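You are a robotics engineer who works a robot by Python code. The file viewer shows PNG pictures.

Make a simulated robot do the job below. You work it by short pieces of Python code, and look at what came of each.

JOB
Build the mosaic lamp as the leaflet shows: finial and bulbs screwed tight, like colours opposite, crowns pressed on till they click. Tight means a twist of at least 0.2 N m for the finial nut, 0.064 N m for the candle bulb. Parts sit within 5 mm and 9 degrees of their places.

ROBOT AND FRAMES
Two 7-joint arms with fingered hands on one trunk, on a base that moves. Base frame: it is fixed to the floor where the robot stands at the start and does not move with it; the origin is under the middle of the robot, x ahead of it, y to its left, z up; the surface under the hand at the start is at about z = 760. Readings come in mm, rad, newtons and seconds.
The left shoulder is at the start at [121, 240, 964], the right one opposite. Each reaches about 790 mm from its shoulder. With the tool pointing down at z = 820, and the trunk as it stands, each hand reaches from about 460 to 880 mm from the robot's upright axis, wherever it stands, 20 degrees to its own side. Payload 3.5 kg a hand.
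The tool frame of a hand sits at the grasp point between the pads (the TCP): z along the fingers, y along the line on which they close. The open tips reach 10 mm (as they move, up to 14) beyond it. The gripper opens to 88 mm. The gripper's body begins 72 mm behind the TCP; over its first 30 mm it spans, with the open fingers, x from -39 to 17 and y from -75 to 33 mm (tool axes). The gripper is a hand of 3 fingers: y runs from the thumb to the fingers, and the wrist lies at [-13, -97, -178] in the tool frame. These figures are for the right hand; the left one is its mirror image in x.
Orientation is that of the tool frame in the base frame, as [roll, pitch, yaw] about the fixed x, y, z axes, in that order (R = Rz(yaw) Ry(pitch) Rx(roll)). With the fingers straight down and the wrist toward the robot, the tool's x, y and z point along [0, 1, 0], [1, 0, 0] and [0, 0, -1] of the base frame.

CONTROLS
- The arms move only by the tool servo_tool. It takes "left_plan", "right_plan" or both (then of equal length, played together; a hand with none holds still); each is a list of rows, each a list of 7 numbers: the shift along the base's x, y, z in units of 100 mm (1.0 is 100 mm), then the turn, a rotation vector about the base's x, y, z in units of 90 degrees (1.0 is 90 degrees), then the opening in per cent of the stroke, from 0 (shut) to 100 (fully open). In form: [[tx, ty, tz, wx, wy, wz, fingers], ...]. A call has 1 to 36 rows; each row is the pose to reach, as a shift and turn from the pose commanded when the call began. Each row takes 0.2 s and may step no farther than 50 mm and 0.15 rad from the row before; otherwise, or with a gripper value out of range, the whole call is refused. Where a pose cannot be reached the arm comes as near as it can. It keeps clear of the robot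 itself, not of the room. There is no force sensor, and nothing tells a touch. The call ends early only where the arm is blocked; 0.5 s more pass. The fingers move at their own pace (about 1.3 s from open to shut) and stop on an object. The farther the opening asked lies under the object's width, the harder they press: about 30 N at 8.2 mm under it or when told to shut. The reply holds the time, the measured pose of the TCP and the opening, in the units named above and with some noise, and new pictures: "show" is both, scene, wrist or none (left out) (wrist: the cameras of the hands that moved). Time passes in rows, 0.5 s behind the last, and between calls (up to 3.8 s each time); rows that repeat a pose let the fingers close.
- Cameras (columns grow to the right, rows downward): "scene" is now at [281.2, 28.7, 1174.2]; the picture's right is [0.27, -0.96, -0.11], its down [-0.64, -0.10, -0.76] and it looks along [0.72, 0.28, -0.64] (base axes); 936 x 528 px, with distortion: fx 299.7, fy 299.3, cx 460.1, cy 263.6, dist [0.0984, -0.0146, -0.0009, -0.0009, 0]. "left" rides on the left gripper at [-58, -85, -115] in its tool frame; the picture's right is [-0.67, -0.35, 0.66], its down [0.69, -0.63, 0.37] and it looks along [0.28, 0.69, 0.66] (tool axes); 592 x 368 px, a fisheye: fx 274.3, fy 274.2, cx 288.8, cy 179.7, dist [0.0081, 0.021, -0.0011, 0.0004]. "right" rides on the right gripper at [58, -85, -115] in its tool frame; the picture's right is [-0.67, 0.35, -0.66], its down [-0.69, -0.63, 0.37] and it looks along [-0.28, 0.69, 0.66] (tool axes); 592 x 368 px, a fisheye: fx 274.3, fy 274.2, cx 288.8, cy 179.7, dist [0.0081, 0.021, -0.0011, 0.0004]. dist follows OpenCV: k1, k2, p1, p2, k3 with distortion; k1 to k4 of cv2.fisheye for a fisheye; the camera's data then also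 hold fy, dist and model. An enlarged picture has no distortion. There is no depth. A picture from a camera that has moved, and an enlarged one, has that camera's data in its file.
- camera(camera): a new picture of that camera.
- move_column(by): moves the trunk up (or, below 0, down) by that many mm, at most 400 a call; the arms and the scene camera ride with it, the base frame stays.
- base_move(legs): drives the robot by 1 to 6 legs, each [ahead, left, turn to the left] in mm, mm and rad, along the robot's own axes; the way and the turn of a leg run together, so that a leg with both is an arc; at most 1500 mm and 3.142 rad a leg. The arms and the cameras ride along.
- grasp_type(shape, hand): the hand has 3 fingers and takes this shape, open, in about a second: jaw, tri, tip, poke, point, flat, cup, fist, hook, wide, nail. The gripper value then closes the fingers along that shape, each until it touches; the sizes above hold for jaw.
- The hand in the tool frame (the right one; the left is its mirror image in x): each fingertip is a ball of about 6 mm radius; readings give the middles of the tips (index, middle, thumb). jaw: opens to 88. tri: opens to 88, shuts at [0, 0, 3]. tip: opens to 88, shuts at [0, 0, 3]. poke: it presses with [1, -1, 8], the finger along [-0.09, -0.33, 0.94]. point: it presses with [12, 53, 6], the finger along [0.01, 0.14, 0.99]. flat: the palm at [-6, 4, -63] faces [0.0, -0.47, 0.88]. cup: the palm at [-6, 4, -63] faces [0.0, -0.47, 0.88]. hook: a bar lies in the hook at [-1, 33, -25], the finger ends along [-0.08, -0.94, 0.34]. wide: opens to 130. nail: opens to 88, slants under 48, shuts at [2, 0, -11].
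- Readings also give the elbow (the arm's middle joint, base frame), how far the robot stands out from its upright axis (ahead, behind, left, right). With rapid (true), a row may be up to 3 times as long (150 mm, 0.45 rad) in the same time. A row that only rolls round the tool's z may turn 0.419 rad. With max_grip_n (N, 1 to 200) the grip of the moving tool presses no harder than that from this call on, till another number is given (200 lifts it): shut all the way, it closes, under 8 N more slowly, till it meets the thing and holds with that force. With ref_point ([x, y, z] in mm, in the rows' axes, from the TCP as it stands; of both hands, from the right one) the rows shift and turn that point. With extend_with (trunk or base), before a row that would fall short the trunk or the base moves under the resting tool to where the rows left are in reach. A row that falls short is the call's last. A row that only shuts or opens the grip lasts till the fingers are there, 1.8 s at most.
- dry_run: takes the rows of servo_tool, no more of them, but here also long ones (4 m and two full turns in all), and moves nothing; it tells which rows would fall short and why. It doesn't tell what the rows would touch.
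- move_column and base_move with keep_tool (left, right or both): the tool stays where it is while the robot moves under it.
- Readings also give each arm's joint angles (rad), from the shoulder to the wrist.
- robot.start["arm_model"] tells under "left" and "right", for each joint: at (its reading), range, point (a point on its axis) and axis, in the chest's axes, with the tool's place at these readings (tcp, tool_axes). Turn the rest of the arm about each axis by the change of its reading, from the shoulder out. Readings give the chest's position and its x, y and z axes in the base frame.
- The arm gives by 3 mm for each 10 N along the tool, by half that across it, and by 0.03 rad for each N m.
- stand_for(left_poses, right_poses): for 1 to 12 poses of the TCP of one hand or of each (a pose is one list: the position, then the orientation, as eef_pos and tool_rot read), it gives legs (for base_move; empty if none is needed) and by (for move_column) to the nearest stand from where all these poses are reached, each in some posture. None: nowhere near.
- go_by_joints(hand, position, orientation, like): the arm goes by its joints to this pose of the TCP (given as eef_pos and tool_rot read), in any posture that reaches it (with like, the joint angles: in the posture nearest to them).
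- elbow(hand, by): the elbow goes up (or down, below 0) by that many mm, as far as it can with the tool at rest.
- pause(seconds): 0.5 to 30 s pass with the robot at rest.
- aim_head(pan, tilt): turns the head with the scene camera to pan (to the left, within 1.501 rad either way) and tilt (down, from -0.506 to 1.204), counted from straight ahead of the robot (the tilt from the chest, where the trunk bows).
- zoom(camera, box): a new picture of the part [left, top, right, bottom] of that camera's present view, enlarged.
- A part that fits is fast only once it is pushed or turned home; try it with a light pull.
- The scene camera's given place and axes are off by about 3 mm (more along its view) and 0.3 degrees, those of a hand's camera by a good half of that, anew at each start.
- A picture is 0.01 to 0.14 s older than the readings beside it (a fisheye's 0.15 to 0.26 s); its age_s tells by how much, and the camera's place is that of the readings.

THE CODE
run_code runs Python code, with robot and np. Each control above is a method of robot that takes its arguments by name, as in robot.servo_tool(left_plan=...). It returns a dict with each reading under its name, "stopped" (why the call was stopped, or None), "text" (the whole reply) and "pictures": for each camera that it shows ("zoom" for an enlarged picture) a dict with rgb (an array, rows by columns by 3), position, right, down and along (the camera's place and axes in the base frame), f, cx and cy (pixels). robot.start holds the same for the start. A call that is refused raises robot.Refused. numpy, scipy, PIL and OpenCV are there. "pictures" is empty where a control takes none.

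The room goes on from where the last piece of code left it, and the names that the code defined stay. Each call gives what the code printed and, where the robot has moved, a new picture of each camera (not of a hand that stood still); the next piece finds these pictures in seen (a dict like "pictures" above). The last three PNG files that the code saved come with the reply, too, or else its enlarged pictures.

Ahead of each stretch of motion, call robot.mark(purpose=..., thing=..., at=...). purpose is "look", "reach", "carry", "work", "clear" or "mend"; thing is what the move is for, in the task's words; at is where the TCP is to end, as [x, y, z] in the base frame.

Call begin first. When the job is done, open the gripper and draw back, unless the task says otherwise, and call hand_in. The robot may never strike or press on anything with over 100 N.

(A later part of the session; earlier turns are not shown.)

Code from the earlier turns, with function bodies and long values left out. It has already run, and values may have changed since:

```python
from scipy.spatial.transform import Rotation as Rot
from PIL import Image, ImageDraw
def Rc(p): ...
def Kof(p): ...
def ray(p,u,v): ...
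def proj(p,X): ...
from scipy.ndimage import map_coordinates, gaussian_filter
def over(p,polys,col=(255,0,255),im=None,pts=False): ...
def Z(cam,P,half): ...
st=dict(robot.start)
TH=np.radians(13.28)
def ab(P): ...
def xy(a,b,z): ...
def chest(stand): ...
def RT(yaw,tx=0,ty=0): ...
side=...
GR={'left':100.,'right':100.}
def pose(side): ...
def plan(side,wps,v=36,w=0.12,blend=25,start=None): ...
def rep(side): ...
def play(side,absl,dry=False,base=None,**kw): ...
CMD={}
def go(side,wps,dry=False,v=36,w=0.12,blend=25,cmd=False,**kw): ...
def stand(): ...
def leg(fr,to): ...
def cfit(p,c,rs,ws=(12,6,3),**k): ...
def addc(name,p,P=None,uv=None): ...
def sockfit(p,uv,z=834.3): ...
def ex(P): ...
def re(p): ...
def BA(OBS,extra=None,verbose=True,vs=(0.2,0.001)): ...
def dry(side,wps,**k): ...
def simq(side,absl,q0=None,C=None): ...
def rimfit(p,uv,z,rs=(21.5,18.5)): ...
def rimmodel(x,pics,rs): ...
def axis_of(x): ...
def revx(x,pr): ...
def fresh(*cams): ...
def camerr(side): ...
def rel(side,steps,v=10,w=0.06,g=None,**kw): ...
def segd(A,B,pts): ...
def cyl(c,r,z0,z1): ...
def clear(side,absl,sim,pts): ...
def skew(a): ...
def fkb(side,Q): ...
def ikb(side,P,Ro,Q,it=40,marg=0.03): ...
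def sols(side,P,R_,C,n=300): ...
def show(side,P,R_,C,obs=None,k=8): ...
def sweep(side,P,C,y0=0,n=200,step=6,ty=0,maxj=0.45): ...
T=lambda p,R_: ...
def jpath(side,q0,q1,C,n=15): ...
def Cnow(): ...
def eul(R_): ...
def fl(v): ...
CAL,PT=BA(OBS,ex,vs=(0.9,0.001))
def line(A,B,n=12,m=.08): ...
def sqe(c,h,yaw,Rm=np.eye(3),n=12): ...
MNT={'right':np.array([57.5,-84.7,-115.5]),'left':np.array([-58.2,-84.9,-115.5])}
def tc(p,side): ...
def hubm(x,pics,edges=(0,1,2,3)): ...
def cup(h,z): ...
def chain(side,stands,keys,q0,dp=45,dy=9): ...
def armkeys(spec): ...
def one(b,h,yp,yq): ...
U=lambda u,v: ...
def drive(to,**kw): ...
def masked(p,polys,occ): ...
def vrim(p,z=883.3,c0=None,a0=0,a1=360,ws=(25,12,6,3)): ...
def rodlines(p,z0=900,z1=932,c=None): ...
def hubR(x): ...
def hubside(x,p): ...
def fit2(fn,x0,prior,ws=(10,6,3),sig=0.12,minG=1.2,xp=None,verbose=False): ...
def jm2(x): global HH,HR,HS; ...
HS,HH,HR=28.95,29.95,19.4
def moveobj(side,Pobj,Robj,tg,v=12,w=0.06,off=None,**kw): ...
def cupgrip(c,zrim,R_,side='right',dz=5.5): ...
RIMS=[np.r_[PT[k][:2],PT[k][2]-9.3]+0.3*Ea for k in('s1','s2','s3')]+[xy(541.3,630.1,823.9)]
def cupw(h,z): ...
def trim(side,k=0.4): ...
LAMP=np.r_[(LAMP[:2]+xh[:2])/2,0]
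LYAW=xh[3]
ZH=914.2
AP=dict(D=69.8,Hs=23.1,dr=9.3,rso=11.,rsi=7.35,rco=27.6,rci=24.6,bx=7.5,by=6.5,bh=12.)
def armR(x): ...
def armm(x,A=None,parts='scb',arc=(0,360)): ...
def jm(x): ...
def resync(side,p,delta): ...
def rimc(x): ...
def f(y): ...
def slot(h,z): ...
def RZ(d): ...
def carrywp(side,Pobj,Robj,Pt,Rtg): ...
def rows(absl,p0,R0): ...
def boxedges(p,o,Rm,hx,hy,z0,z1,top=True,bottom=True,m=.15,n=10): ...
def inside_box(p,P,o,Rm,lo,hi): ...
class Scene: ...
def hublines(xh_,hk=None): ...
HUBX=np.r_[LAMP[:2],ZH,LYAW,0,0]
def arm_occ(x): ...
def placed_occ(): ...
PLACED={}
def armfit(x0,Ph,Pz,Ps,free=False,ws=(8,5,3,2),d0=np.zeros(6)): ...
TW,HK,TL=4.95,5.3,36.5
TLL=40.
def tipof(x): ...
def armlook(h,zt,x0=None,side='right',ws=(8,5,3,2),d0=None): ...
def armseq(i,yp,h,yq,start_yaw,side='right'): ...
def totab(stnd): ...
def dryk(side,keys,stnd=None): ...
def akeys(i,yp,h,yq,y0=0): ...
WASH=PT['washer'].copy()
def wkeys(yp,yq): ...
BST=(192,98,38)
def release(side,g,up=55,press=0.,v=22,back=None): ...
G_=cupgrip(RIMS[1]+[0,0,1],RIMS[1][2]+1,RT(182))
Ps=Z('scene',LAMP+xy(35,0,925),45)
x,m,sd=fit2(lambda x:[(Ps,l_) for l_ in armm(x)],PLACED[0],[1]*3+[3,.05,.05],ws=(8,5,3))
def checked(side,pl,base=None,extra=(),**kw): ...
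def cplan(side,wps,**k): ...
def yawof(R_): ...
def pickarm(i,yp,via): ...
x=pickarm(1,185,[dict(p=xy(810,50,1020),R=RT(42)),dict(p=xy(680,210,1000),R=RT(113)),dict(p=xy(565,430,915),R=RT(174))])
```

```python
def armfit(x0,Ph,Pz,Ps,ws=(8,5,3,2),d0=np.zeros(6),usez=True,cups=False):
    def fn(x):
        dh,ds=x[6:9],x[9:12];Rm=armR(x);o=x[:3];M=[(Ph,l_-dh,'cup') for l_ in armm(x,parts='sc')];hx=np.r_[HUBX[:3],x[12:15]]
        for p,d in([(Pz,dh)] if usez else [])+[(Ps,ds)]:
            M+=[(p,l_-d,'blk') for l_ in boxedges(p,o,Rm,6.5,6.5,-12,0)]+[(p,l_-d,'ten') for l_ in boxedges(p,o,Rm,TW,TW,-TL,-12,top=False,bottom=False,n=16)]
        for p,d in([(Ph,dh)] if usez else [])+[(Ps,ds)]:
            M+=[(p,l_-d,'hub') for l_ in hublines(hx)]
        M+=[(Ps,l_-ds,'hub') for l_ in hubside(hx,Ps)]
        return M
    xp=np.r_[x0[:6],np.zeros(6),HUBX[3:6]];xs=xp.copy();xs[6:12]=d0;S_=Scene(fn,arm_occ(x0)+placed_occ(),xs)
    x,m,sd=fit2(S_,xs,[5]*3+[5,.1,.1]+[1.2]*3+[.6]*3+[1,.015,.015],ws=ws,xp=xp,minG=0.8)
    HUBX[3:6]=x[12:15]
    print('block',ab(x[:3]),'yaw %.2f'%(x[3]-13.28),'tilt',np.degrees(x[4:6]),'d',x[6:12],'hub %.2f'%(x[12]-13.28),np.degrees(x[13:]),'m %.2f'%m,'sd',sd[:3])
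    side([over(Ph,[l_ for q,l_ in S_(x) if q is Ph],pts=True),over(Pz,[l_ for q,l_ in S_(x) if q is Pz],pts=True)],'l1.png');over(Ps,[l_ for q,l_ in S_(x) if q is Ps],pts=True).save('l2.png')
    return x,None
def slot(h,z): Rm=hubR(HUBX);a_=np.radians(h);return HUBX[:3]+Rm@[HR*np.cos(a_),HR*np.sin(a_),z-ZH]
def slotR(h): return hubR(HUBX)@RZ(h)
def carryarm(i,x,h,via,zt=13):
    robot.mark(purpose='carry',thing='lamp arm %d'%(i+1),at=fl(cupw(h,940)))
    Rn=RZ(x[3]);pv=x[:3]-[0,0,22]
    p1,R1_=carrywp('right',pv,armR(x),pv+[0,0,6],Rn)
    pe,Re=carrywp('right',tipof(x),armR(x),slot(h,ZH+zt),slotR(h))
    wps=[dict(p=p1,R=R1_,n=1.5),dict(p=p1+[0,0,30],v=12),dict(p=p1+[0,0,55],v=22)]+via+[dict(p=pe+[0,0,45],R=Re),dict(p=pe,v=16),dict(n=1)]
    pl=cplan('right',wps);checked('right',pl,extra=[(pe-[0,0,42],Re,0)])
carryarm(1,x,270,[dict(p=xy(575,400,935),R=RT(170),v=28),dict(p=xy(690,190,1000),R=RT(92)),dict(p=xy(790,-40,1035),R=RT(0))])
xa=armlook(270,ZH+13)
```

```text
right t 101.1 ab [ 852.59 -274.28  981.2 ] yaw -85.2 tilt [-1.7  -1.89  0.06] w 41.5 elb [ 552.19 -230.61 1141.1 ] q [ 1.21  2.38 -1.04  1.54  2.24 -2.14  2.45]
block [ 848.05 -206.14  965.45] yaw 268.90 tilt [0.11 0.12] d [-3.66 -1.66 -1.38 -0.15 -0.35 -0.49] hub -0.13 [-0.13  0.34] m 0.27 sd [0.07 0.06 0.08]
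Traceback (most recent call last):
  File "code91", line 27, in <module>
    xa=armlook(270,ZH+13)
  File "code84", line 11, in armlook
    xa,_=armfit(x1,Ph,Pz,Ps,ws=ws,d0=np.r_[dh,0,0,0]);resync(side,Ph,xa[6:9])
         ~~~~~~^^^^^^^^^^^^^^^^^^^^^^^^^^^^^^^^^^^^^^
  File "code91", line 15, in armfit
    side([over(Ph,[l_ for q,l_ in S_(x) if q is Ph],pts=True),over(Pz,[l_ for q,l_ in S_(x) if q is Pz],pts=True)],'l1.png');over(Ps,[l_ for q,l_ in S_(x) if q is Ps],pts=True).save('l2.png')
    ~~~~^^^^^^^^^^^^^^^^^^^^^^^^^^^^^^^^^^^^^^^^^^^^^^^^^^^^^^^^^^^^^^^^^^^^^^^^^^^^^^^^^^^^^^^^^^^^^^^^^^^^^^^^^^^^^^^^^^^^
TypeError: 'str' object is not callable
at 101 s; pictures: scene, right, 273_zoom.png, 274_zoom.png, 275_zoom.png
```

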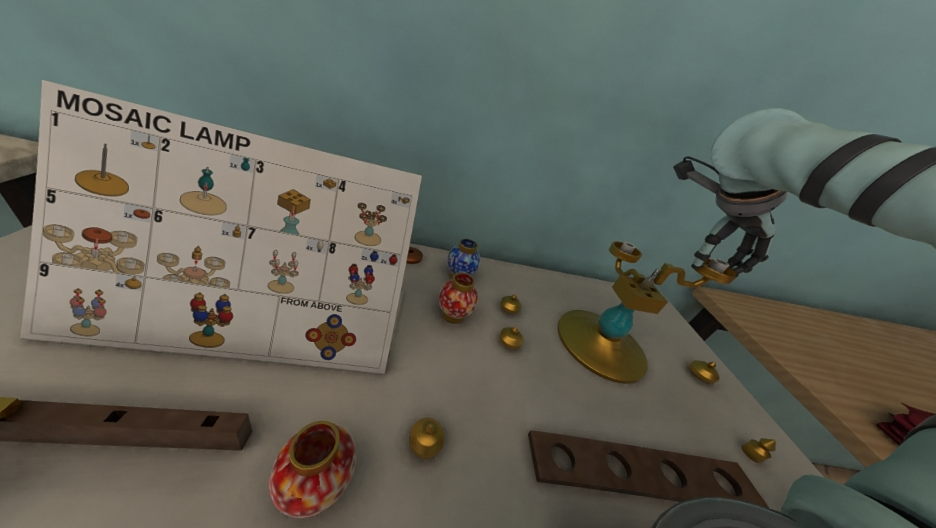

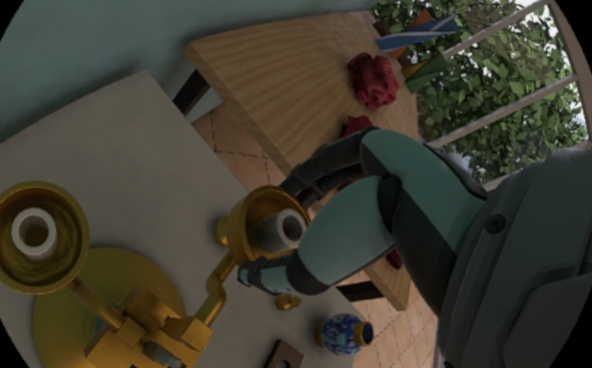

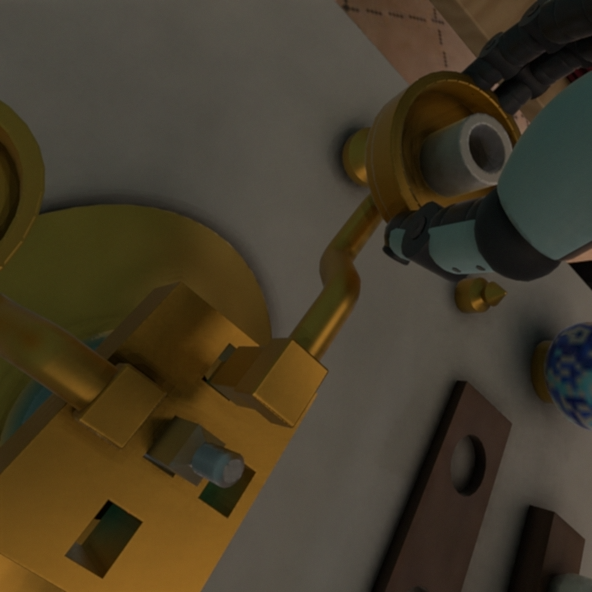

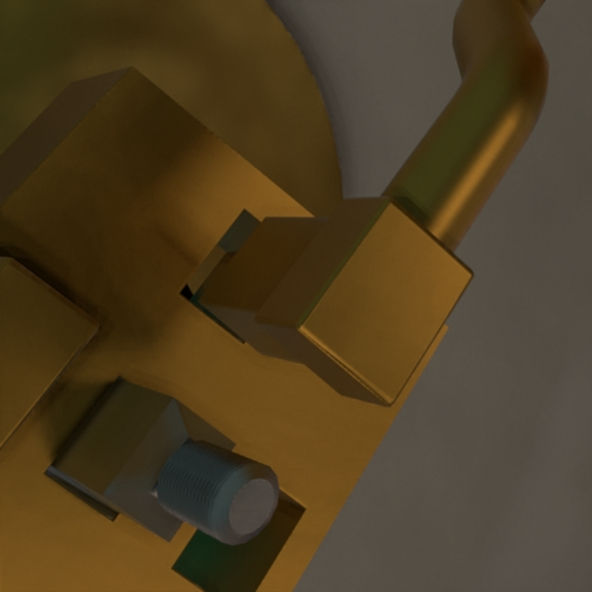

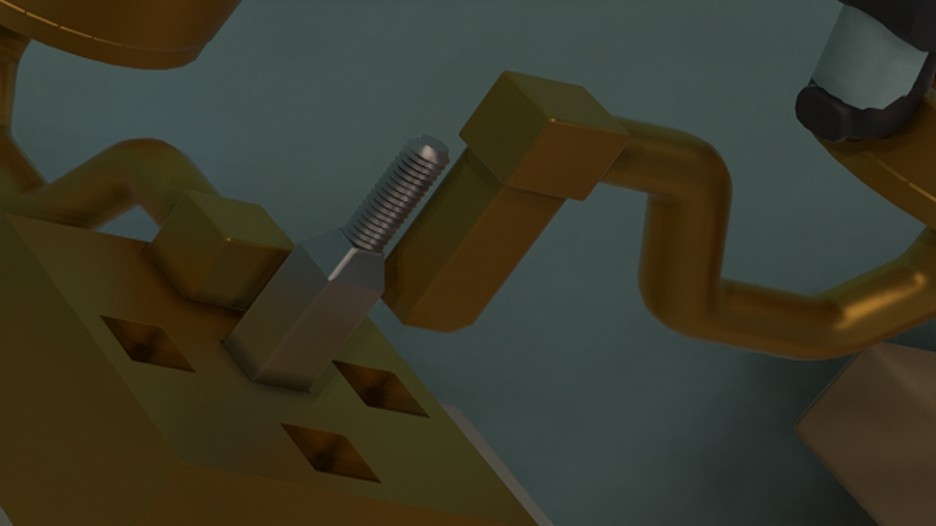

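```python
def sbs(ims,name):
    W=sum(i.width for i in ims);H=max(i.height for i in ims);o=Image.new('RGB',(W,H));x_=0
    for i in ims: o.paste(i,(x_,0));x_+=i.width
    o.save(name)
side=sbs
xa=armlook(270,ZH+13,ws=(14,8,5,3,2))
```

```text
block [ 849.29 -206.19  965.37] yaw 268.81 tilt [ 0.7 -0.3] d [-2.61 -1.45 -1.9  -0.23 -0.36 -0.46] hub -0.08 [-0.11  0.34] m 0.28 sd [0.08 0.05 0.08]
resync [-0.47  1.01 -2.04]
tip-slot [ 0.05  2.15 11.16]
at 101 s; pictures: l1.png, l2.png
```

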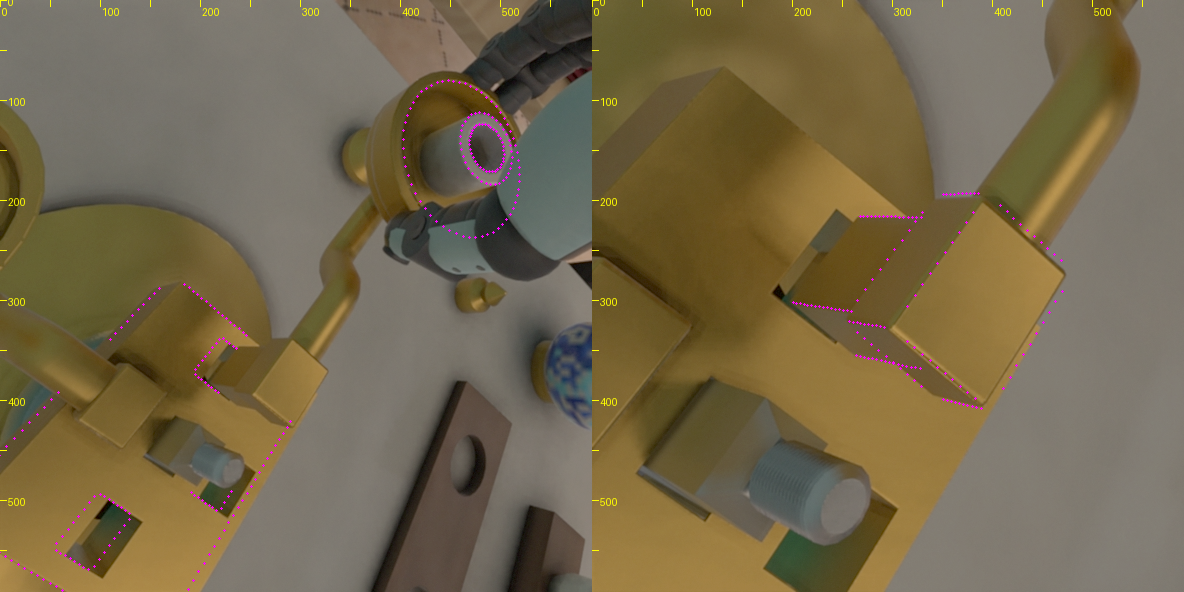

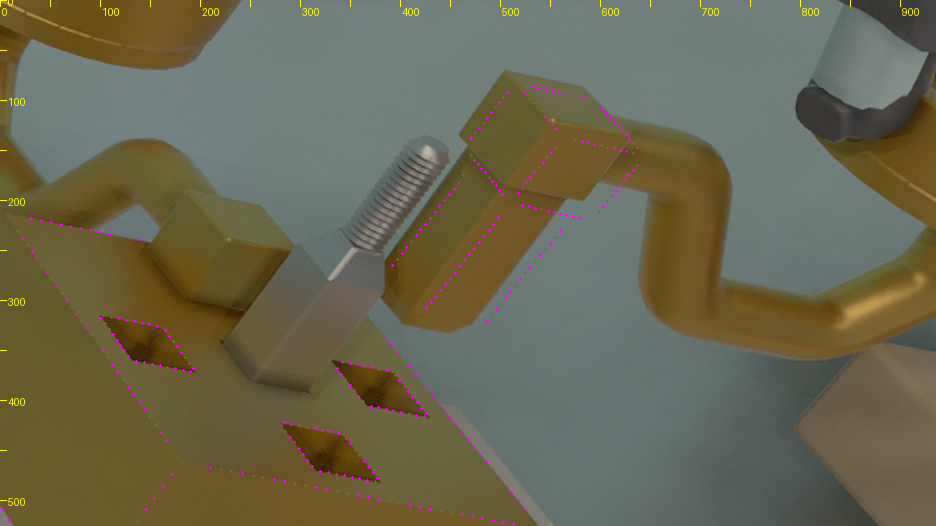

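```python
def coarse(p,polys,rmm=6.,cap=4.,plane=False):
    """3D shift of the polylines (across the view, or level if plane) that best meets the picture's edges"""
    if '_g' not in p:
        sm=np.stack([gaussian_filter(255*(p['rgb'][...,k]/255.)**0.6,1.5) for k in range(3)],-1);gy,gx=np.gradient(sm,axis=(0,1));p['_g']=(gx,gy)
    gx,gy=p['_g'];U_=[];N_=[]
    for P in polys:
        if len(P)<3: continue
        uv=proj(p,P);t=np.gradient(uv,axis=0);t/=np.linalg.norm(t,axis=1)[:,None]+1e-9;U_.append(uv);N_.append(np.c_[t[:,1],-t[:,0]])
    U_=np.vstack(U_);N_=np.vstack(N_);c=np.vstack(polys).mean(0);dep=(c-p['position'])@p['along'];R_=int(rmm*p['f']/dep);H,W=gx.shape[:2]
    stp=max(1,R_//25);sh=np.arange(-R_,R_+1,stp);SX,SY=np.meshgrid(sh,sh)
    X=np.round(U_[None,:,0]+SX.ravel()[:,None]).astype(int);Y=np.round(U_[None,:,1]+SY.ravel()[:,None]).astype(int);ok=(X>=0)&(X<W)&(Y>=0)&(Y<H);X=X.clip(0,W-1);Y=Y.clip(0,H-1)
    g=np.linalg.norm(gx[Y,X]*N_[None,:,0,None]+gy[Y,X]*N_[None,:,1,None],axis=2);sc=(np.minimum(g,cap)*ok).sum(1)/np.maximum(ok.sum(1),ok.sum(1).max()*.8)
    sc=sc*(1-0.1*(SX.ravel()**2+SY.ravel()**2)/R_**2);k=sc.argmax();u,v=proj(p,c)[0]+[SX.ravel()[k],SY.ravel()[k]];o,d=ray(p,u,v)
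    return (o+d*((c[2]-o[2])/d[2] if plane else np.linalg.norm(c-o)))-c
def vis(p,polys,occ,tag=None):
    o=[]
    for P in polys:
        k=np.ones(len(P),bool)
        for t,c,Rm,lo,hi in occ:
            if t!=tag:k&=~inside_box(p,P,c,Rm,lo,hi)
        if k.sum()>=4:o.append(P[k])
    return o
def armlook(h,zt,sd_='right',usez=True,ws=(8,5,3,2),newpics=True):
    global APICS
    bt=slot(h,zt+TLL);u=xy(np.cos(np.radians(h)),np.sin(np.radians(h)),0)
    if newpics: fresh(sd_,'scene');APICS=Z(sd_,bt+25*u-[0,0,10],120),Z(sd_,bt-[0,0,22],48) if usez else Z(sd_,bt+70*u+[0,0,15],70),Z('scene',bt-[0,0,28],24)
    Ph,Pz,Ps=APICS;x0=np.r_[bt,LYAW+h,0,0];parts='scb' if usez else 'sc'
    x0[:3]+=coarse(Ph,armm(x0,parts=parts),7)
    x1,m,sd=fit2(lambda x:[(Ph,l_) for l_ in armm(x,parts=parts)],x0,[5]*3+[5 if usez else .5,.1,.1],ws=(10,6,3,2))
    dh=np.zeros(3)
    if usez:
        occ=arm_occ(x1)+placed_occ();hl=vis(Ph,hublines(HUBX),occ,'hub');dh=-coarse(Ph,hl,6,plane=True)
        dh,m,sd=fit2(lambda d:[(Ph,l_-d) for l_ in hl],dh,[1.5]*3,ws=(6,4,2),xp=np.zeros(3));x1[:3]+=dh
    Rm=armR(x1);occ=arm_occ(x1)+placed_occ()
    bl=vis(Ps,boxedges(Ps,x1[:3],Rm,6.5,6.5,-12,0),occ,'blk')+vis(Ps,boxedges(Ps,x1[:3],Rm,TW,TW,-TL,-12,top=False,bottom=False,n=16),occ,'ten')
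    sft=coarse(Ps,bl,3.);print('dh',dh,'scene shift',sft)
    if not usez or np.linalg.norm(sft)>.8: x1[:3]+=sft;dh=dh+sft
    xa,_=armfit(x1,Ph,Pz,Ps,ws=ws,d0=np.r_[dh,0,0,0],usez=usez);resync(sd_,Ph,xa[6:9])
    print('tip-slot',ab(tipof(xa)-slot(h,ZH)));return xa
xa=armlook(270,ZH+13)
```

```text
dh [ 0.33 -0.77 -1.95] scene shift [1.55 0.68 2.48]
block [ 852.8  -206.02  965.55] yaw 268.32 tilt [-0.58  1.42] d [ 0.61 -0.69 -1.24  0.01 -0.47 -0.55] hub -0.07 [-0.06  0.32] m 0.27 sd [0.08 0.05 0.07]
resync [3.21 0.75 0.66]
tip-slot [ 2.18  1.73 11.37]
at 101 s; pictures: l1.png, l2.png
```

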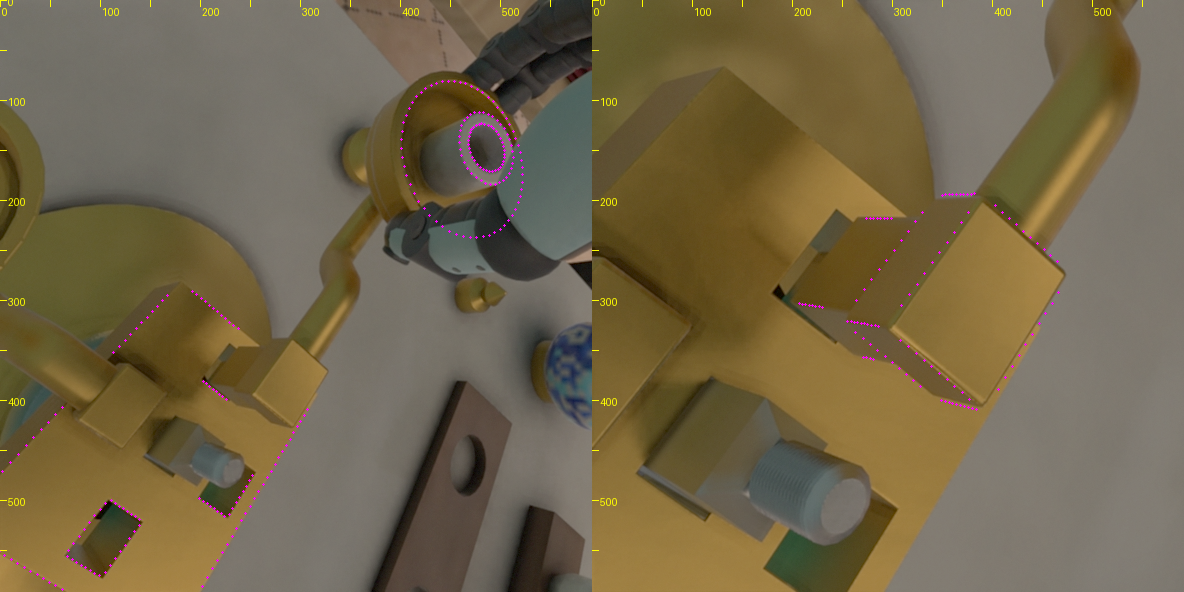

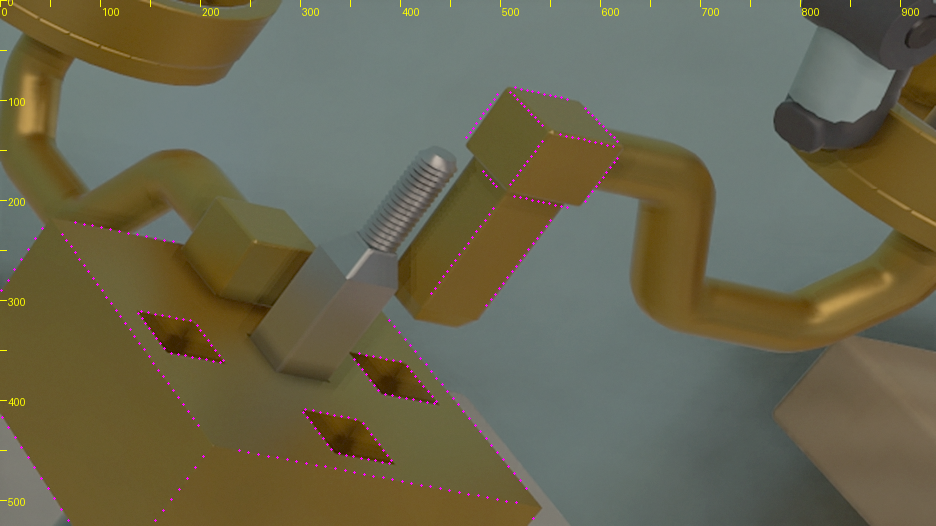

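```python
Ph,Pz,Ps=APICS
def fn(x):
    dh,ds=x[6:9],x[9:12];Rm=armR(x);o=x[:3];A=dict(AP,D=x[12],Hs=x[13]);bw,bh,tw=x[14:17]
    M=[(Ph,l_-dh,'cup') for l_ in armm(x,A,parts='sc')]
    for p,d in[(Pz,dh),(Ps,ds)]:
        M+=[(p,l_-d,'blk') for l_ in boxedges(p,o,Rm,bw,bw,-bh,0)]+[(p,l_-d,'ten') for l_ in boxedges(p,o,Rm,tw,tw,-TL,-bh,top=False,bottom=False,n=16)]
    for p,d in[(Ph,dh),(Ps,ds),(Pz,dh)]: M+=[(p,l_-d,'hub') for l_ in hublines(HUBX)]
    return M
xp=np.r_[xa[:6],np.zeros(6),70,24.4,6.3,12,5];xs=xp.copy();xs[6:12]=xa[6:12]
S_=Scene(fn,arm_occ(xa)+placed_occ(),xs)
xq,m,sd=fit2(S_,xs,[5]*3+[5,.1,.1]+[1.2]*3+[.6]*3+[1,2,.5,1,.3],ws=(14,10,7,5,3,2),xp=xp,minG=0.5)
print(ab(xq[:3]),xq[3]-13.28,np.degrees(xq[4:6]),xq[6:],m,sd[12:]);print('tip-slot',ab(tipof(xq)-slot(270,ZH)))
sbs([over(Ph,[l_ for q,l_ in S_(xq) if q is Ph],pts=True),over(Pz,[l_ for q,l_ in S_(xq) if q is Pz],pts=True)],'l1.png');over(Ps,[l_ for q,l_ in S_(xq) if q is Ps],pts=True).save('l2.png')
```

```text
[ 852.63 -205.94  965.82] 268.4227910217207 [-0.64  1.05] [ 0.32 -0.77 -1.94 -0.19 -0.35 -0.43 69.59 23.53  6.3  11.74  4.99] 0.22860535660313913 [0.36 0.44 0.02 0.08 0.03]
tip-slot [ 2.26  1.71 11.63]
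at 101 s; pictures: l1.png, l2.png
```

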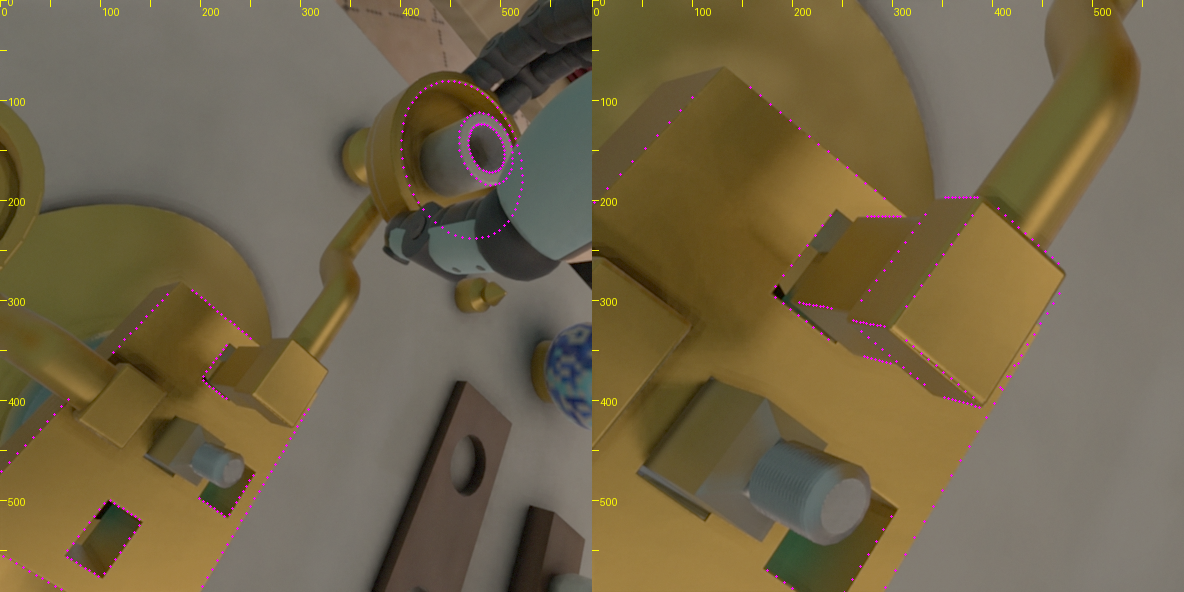

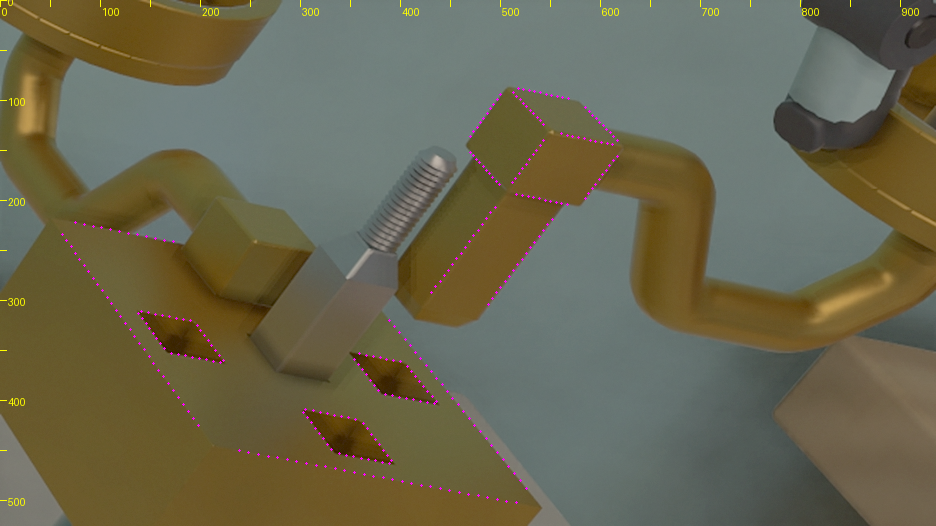

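```python
AP.update(D=69.8,Hs=23.8);BW,BH,TW=6.3,11.8,5.0
import inspect
_be=boxedges
def boxedges(p,o,Rm,hx,hy,z0,z1,**k):
    if hx==6.5: hx=hy=BW
    return _be(p,o,Rm,hx,hy,-BH if z0==-12 else z0,-BH if z1==-12 else z1,**k)
def armhover(xa,h):
    return moveobj('right',tipof(xa),armR(xa),[(slot(h,ZH+7),slotR(h),dict(n=2)),(slot(h,ZH+3),slotR(h),dict(v=4)),(slot(h,ZH+3),slotR(h),dict(n=1))])
resync('right',Ph,xq[6:9]);armhover(xq,270)
xa=armlook(270,ZH+3,ws=(12,8,5,3,2))
```

```text
resync [-0.28 -0.07 -0.71]
right t 102.6 ab [ 850.52 -275.23  971.9 ] yaw -84.0 tilt [-1.18 -0.74  0.02] w 41.5 elb [ 546.56 -234.01 1143.1 ] q [ 1.25  2.41 -1.09  1.59  2.2  -2.06  2.42]
dh [-0.18  0.65 -0.83] scene shift [0.95 1.22 0.4 ]
block [ 848.31 -206.6   956.98] yaw 270.60 tilt [-0.47 -1.6 ] d [-0.3   0.63 -1.18 -0.84 -0.1  -0.08] hub 0.02 [-0.08  0.2 ] m 0.29 sd [0.05 0.06 0.06]
resync [-1.67  0.86  0.64]
tip-slot [-0.27  0.75  2.79]
at 103 s; pictures: scene, right, l1.png, l2.png
```

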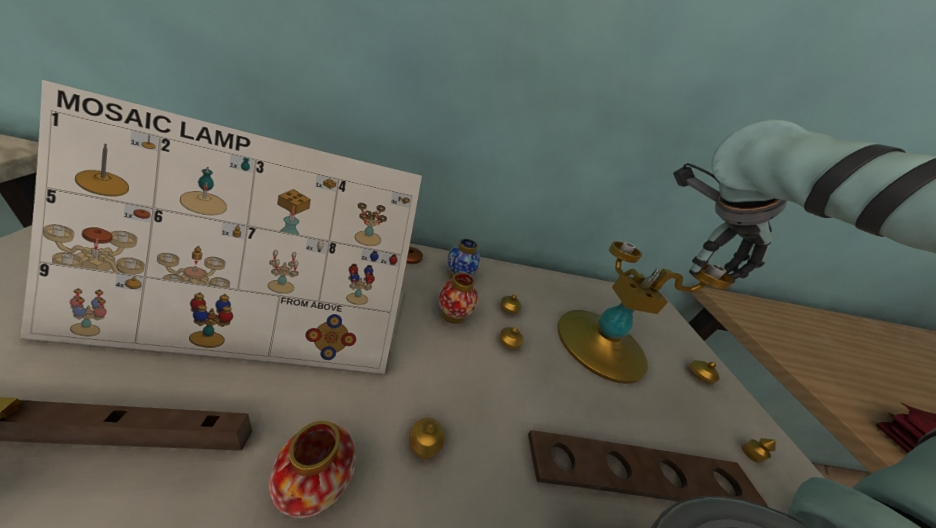

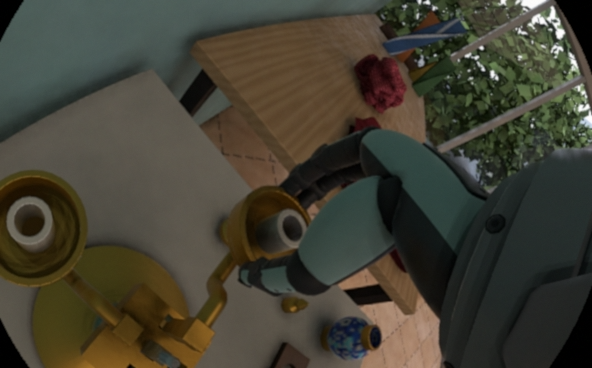

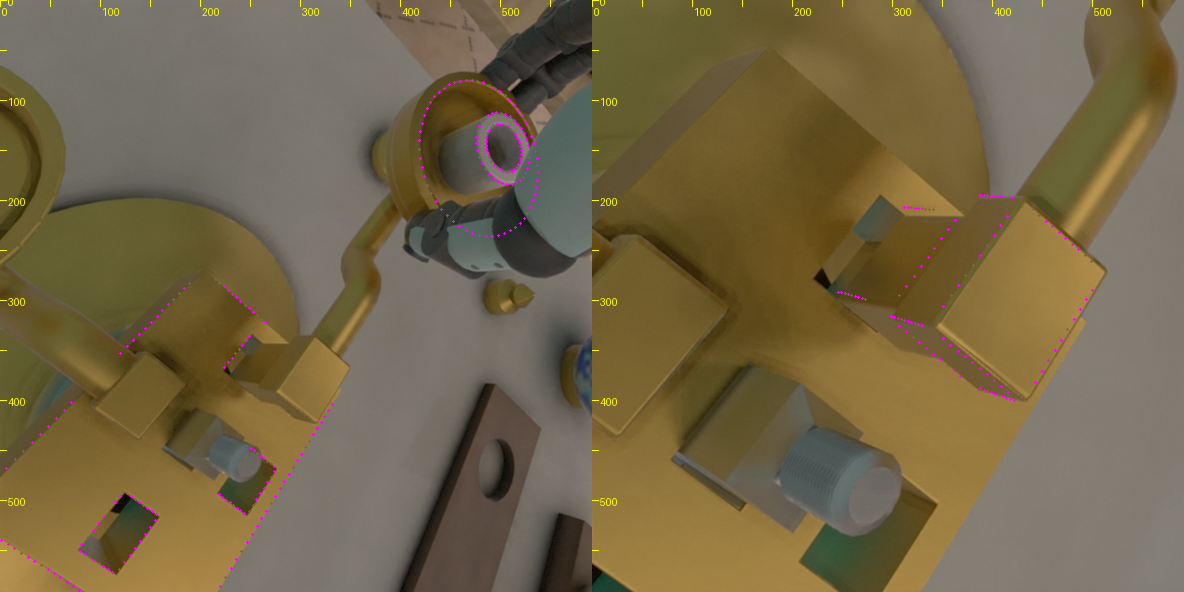

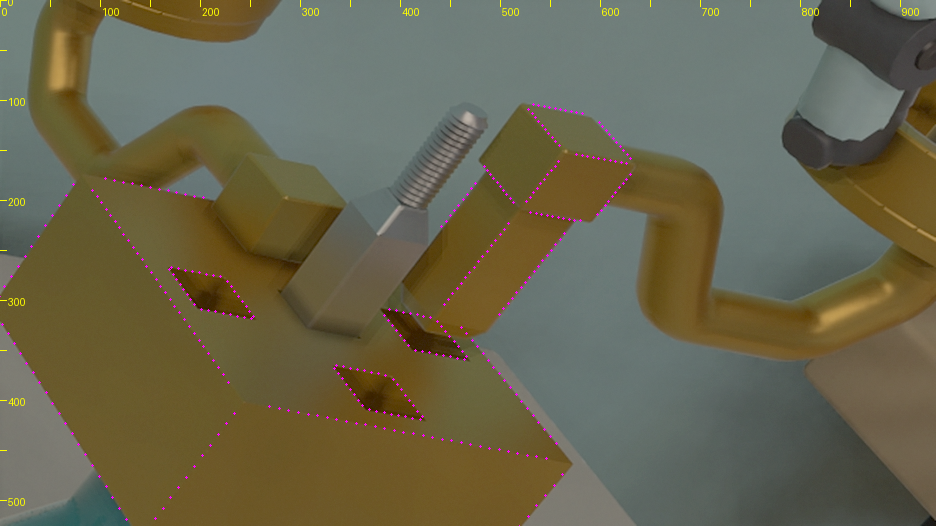

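```python
def carryover(x,d,p_old,p_new):
    """pose of the held thing as seen by p_new (no offset), given its pose x and offset d in p_old"""
    dR=Rc(p_new)@Rc(p_old).T;o=p_new['position']+dR@(x[:3]-d-p_old['position']);Rm=dR@armR(x)
    zt=Rm[:,2];rv=np.cross([0,0,1],zt);Rt_=Rot.from_rotvec(rv).as_matrix();Rz_=Rt_.T@Rm;yw=np.degrees(np.arctan2(Rz_[1,0],Rz_[0,0]));yw+=360*np.round((x[3]-yw)/360)
    return np.r_[o,yw,rv[:2]]
def armfit(x0,Ph,Pz,Ps,ws=(8,5,3,2),d0=np.zeros(6),usez=True):
    def fn(x):
        dh,ds=x[6:9],x[9:12];Rm=armR(x);o=x[:3];M=[(Ph if usez else Pz,l_-dh,'cup') for l_ in armm(x,parts='sc')];hx=np.r_[HUBX[:3],x[12:15]]
        for p,d in([(Pz,dh)] if usez else [])+[(Ps,ds)]:
            M+=[(p,l_-d,'blk') for l_ in boxedges(p,o,Rm,6.5,6.5,-12,0)]+[(p,l_-d,'ten') for l_ in boxedges(p,o,Rm,TW,TW,-TL,-12,top=False,bottom=False,n=16)]
        for p,d in([(Ph,dh),(Pz,dh)] if usez else [])+[(Ps,ds)]:
            M+=[(p,l_-d,'hub') for l_ in hublines(hx)]
        M+=[(Ps,l_-ds,'hub') for l_ in hubside(hx,Ps)]
        return M
    xp=np.r_[x0[:6],np.zeros(6),HUBX[3:6]];xs=xp.copy();xs[6:12]=d0;S_=Scene(fn,arm_occ(x0)+placed_occ(),xs)
    x,m,sd=fit2(S_,xs,[5]*3+[5,.1,.1]+[1.2]*3+[.6]*3+[.5,.008,.008],ws=ws,xp=xp,minG=0.5)
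    HUBX[3:6]=x[12:15]
    print('block',ab(x[:3]),'yaw %.2f'%(x[3]-13.28),'tilt',np.degrees(x[4:6]),'d',x[6:12],'hub %.2f'%(x[12]-13.28),np.degrees(x[13:]),'m %.2f'%m,'sd',sd[:3])
    sbs([over(Ph,[l_ for q,l_ in S_(x) if q is Ph],pts=True),over(Pz,[l_ for q,l_ in S_(x) if q is Pz],pts=True)],'l1.png');over(Ps,[l_ for q,l_ in S_(x) if q is Ps],pts=True).save('l2.png')
    return x,None
x1=carryover(xq,xq[6:9],Ph,APICS[0]);dh=xa[6:9].copy();x1[:3]+=dh;print(ab(x1[:3]),x1[3]-13.28,np.degrees(x1[4:]),ab(tipof(x1)-slot(270,ZH)))
xa,_=armfit(x1,*APICS,ws=(5,3,2),d0=np.r_[dh,0,0,0]);print('tip-slot',ab(tipof(xa)-slot(270,ZH)))
```

```text
[ 848.84 -206.84  958.08] 269.6850669820354 [0.13 0.06] [-0.76  1.17  3.87]
block [ 848.6  -206.67  957.89] yaw 270.23 tilt [-0.17 -0.8 ] d [-0.17  0.65 -0.8  -0.48 -0.28 -0.28] hub -0.01 [-0.07  0.21] m 0.23 sd [0.06 0.05 0.12]
tip-slot [-0.46  1.    3.68]
at 103 s; pictures: l1.png, l2.png
```

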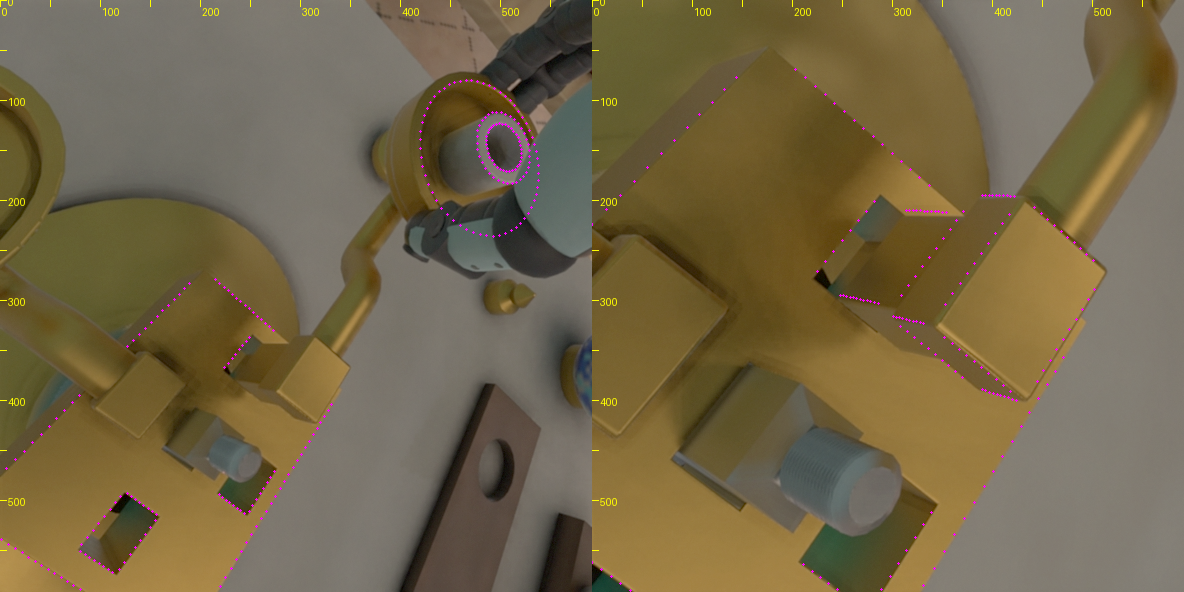

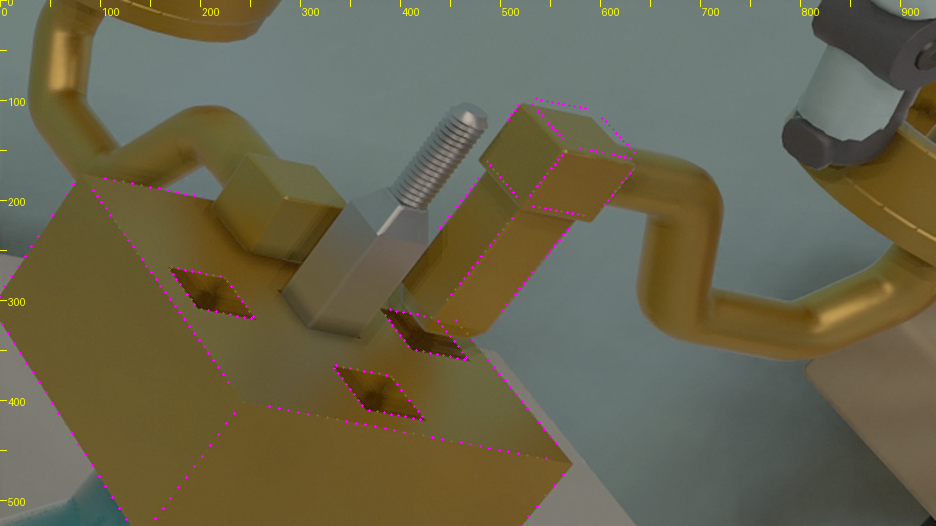

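```python
def still(pl,n=1): return pl+[pl[-1]]*n
def objplan(sd_,Pobj,Robj,tg,v=12,w=0.06):
    p0,R0=CMD[sd_];wps=[]
    for t in tg:
        dR=t[1]@Robj.T;wp=dict(p=np.array(t[0])+dR@(p0-Pobj),R=dR@R0)
        if len(t)>2: wp.update(t[2])
        wps.append(wp)
    return cplan(sd_,wps,v=v,w=w)
def moveobj(sd_,Pobj,Robj,tg,v=12,w=0.06,rest=1,**kw): return play(sd_,still(objplan(sd_,Pobj,Robj,tg,v,w),rest),base=CMD[sd_],**kw)
def arminsert(tip,Ra,h,zt0):
    return moveobj('right',tip,Ra,[(slot(h,ZH+zt0-1.5),slotR(h),dict(n=1)),(slot(h,ZH-5),slotR(h),dict(v=3.5)),(slot(h,ZH-28.5),slotR(h),dict(v=6))],rest=0)
tp=tipof(xa)-[0,0,.8];arminsert(tp,armR(xa),270,2.9)
xa=armlook(270,ZH-28.2)
```

```text
right t 104.7 ab [ 852.32 -277.2   939.3 ] yaw -84.0 tilt [-0.66 -1.66  0.02] w 41.5 elb [ 550.44 -235.44 1136.  ] q [ 1.29  2.39 -1.19  1.62  2.15 -1.99  2.42]
dh [-0.95  1.39  0.25] scene shift [1.11 0.53 1.49]
block [ 849.71 -208.36  926.01] yaw 270.15 tilt [-0.55  0.48] d [-0.94  1.41  0.35 -0.78 -0.27 -0.37] hub -0.14 [-0.05  0.56] m 0.25 sd [0.06 0.05 0.05]
resync [0.87 0.39 0.74]
tip-slot [ -0.23  -0.74 -28.16]
at 105 s; pictures: scene, right, l1.png, l2.png
```

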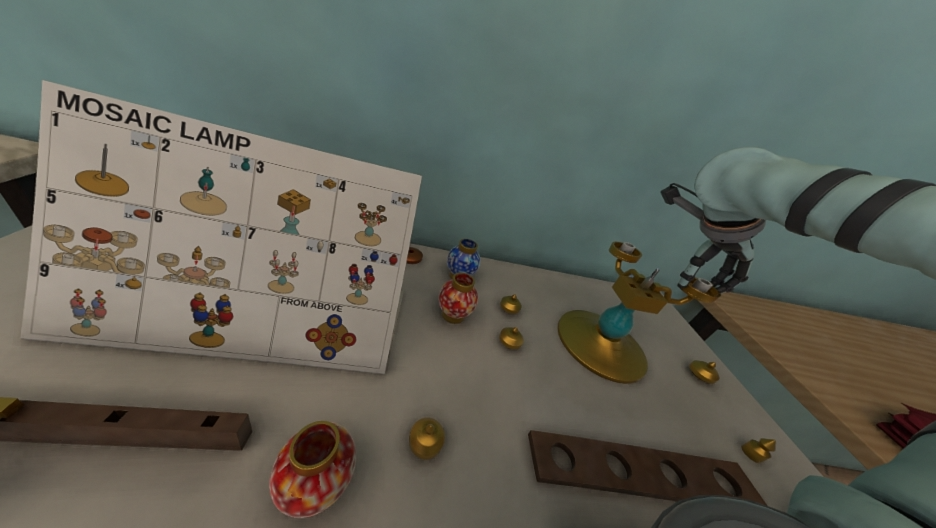

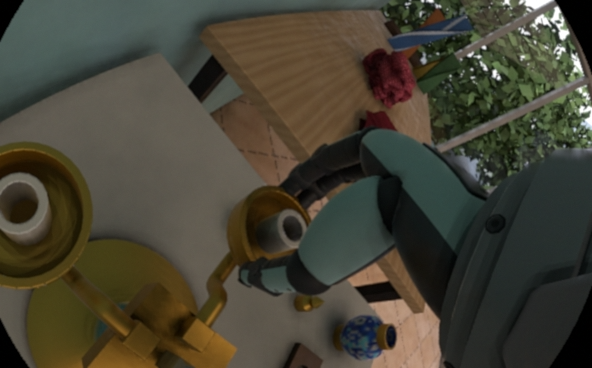

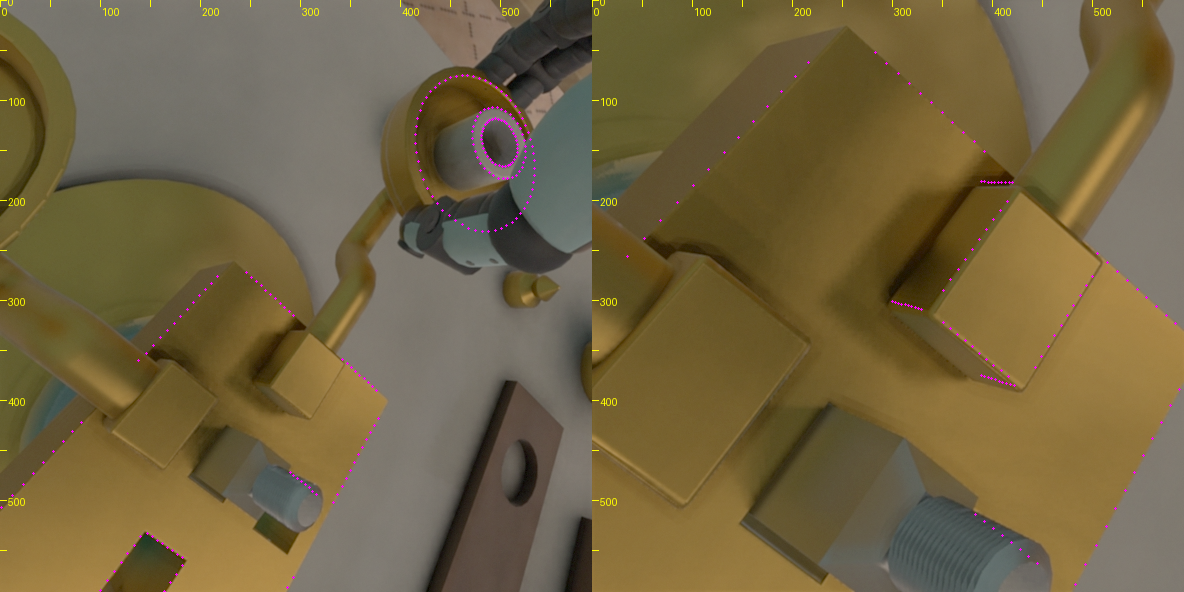

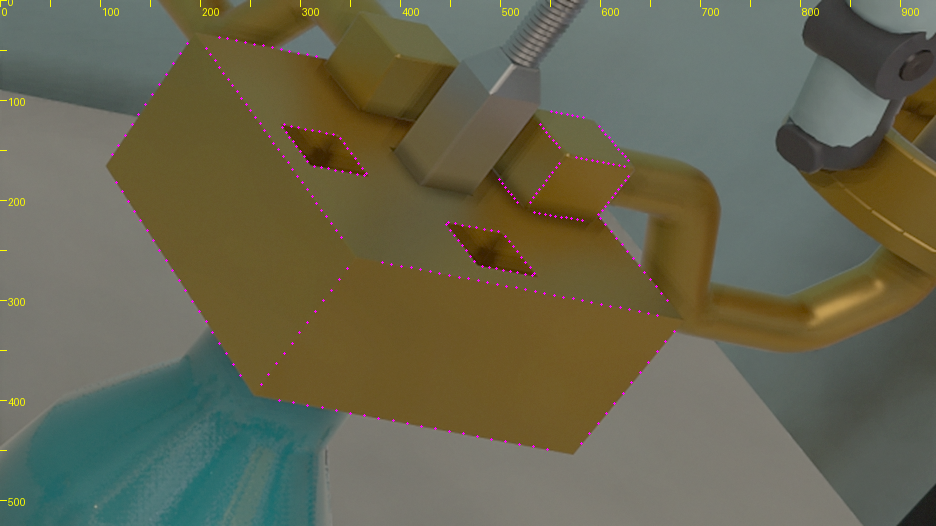

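```python
PLACED[270]=np.r_[slot(270,ZH+11.8),LYAW+270,0,0]
robot.mark(purpose='clear',thing='lamp arm 2',at=fl(CMD['right'][0]+[0,0,70]))
release('right',84,up=72)
for a_ in [(2,40,180,40),(2,30,180,30),(2,20,180,20)]: print('  ',a_,dryk('right',akeys(*a_,y0=-84)))
def pickarm(i,yp,via,parts='scb',g=82):
    Rg=RT(yp);G_=cupgrip(RIMS[i],RIMS[i][2],Rg,dz=5.7);b=ab(G_)[1]
    robot.mark(purpose='reach',thing='lamp arm %d'%(i+1),at=fl(G_))
    pl=cplan('right',via+[dict(p=G_+[0,0,50],R=Rg,g=g),dict(p=G_,v=15)]);pl+=[(G_,Rg,g),(G_,Rg,0)]
    checked('right',pl,max_grip_n=25);print(st['right_fingertips']);fresh('right')
    Ph=Z('right',RIMS[i]+xy(28,0,-10),120 if 'b' in parts else 75);x0=np.r_[RIMS[i]+xy(70.4,0,-11.4),193.3,0.009,-0.038]
    dh=G_+pose('right')[1]@MNT['right']-np.array(Ph['raw']['position'])
    xs=x0.copy();xs[:3]+=coarse(Ph,[l_-dh for l_ in armm(x0,parts=parts)],6)
    x,m,sd=fit2(lambda x:[(Ph,l_-dh) for l_ in armm(x,parts=parts)],xs,[3]*3+[3 if 'b' in parts else .2,.03,.03],ws=(8,5,3,2),xp=x0);print(ab(x[:3]),x[3]-13.28,np.degrees(x[4:6]),m,'expected',ab(x0[:3]),'rim below TCP',rimc(x)[2]-G_[2])
    over(Ph,[l_-dh for l_ in armm(x)],pts=True).save('l1.png');return x
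```

```text
right t 107.1 ab [ 850.88 -275.01 1012.8 ] yaw -84.0 tilt [-0.61 -1.55  0.02] w 75.3 elb [ 549.37 -231.69 1146.7 ] q [ 1.2   2.4  -0.96  1.47  2.3  -2.22  2.4 ]
   (2, 40, 180, 40) 3, 4, 5, 6|joint 2|331.0,0.646
   (2, 30, 180, 30) 3, 4, 5, 6|joint 2|345.0,0.611
   (2, 20, 180, 20) 3, 4, 5, 6|joint 2, 7|359.0,0.576
at 107 s; pictures: scene, right
```

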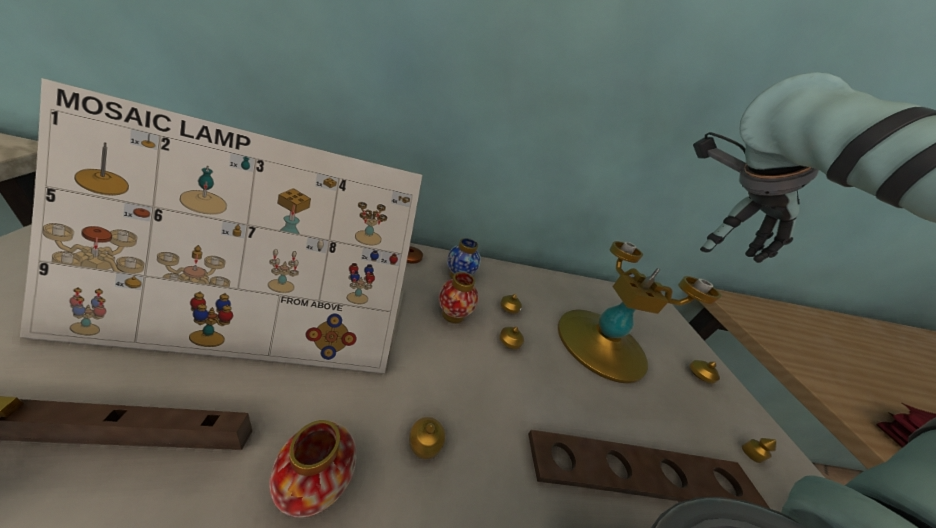

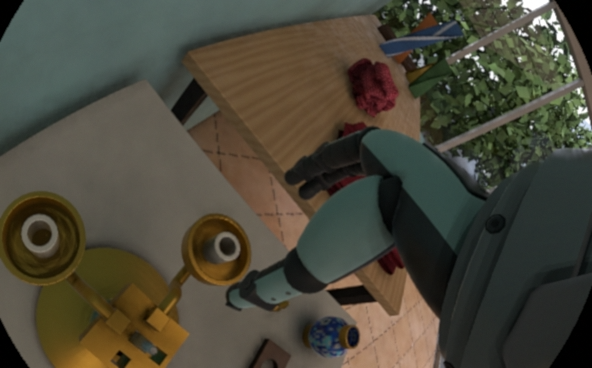

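```python
for a_ in [(2,45,180,45),(2,35,180,35),(2,25,180,25)]: print('  ',a_,dryk('right',akeys(*a_,y0=20)))
via=[dict(p=xy(810,0,1020),R=RT(20)),dict(p=xy(690,220,1000),R=RT(40)),dict(p=xy(565,505,915),R=RT(40))]
pl=cplan('right',via+[dict(p=RIMS[2]+[0,0,50],R=RT(38)),dict(p=RIMS[2])]);o=simq('right',pl)
for x_,p_ in list(zip(o,pl))[::4]: print(np.round(ab(p_[0])),x_[0],x_[1],np.round(ab(x_[2][3])))
```

```text
(2, 45, 180, 45) 9|joint 2, 5|79.0,0.0
   (2, 35, 180, 35) 9|joint 2, 5|83.0,0.0
   (2, 25, 180, 25) 9|joint 2, 6|86.0,0.0
[ 852. -271. 1012.] [ 1.21  2.39 -0.95  1.5   2.29 -2.21  2.4 ] True [ 553. -234. 1144.]
[ 841. -201. 1014.] [ 1.45  2.44 -0.96  1.79  2.2  -2.09  2.14] True [ 529. -253. 1130.]
[ 830. -128. 1016.] [ 1.67  2.42 -0.98  1.98  2.17 -1.98  1.82] True [ 530. -266. 1106.]
[ 818.  -55. 1018.] [ 1.86  2.34 -1.02  2.06  2.2  -1.85  1.47] True [ 551. -268. 1086.]
[ 793.   32. 1017.] [ 1.96  2.21 -1.03  2.14  2.26 -1.75  1.27] True [ 589. -252. 1080.]
[ 724.  158. 1006.] [ 1.97  1.82 -0.89  2.28  2.27 -1.88  1.66] True [ 674. -176. 1086.]
[661. 285. 981.] [ 2.09  1.3  -1.03  2.23  2.16 -2.03  2.06] True [ 731.  -31. 1092.]
[606. 412. 943.] [ 2.15  0.81 -1.19  1.95  1.98 -2.05  2.25] True [ 712.  113. 1085.]
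[551. 532. 890.] [ 2.13  0.37 -1.25  1.5   1.76 -1.99  2.21] True [ 643.  224. 1046.]
at 107 s; pictures: scene
```

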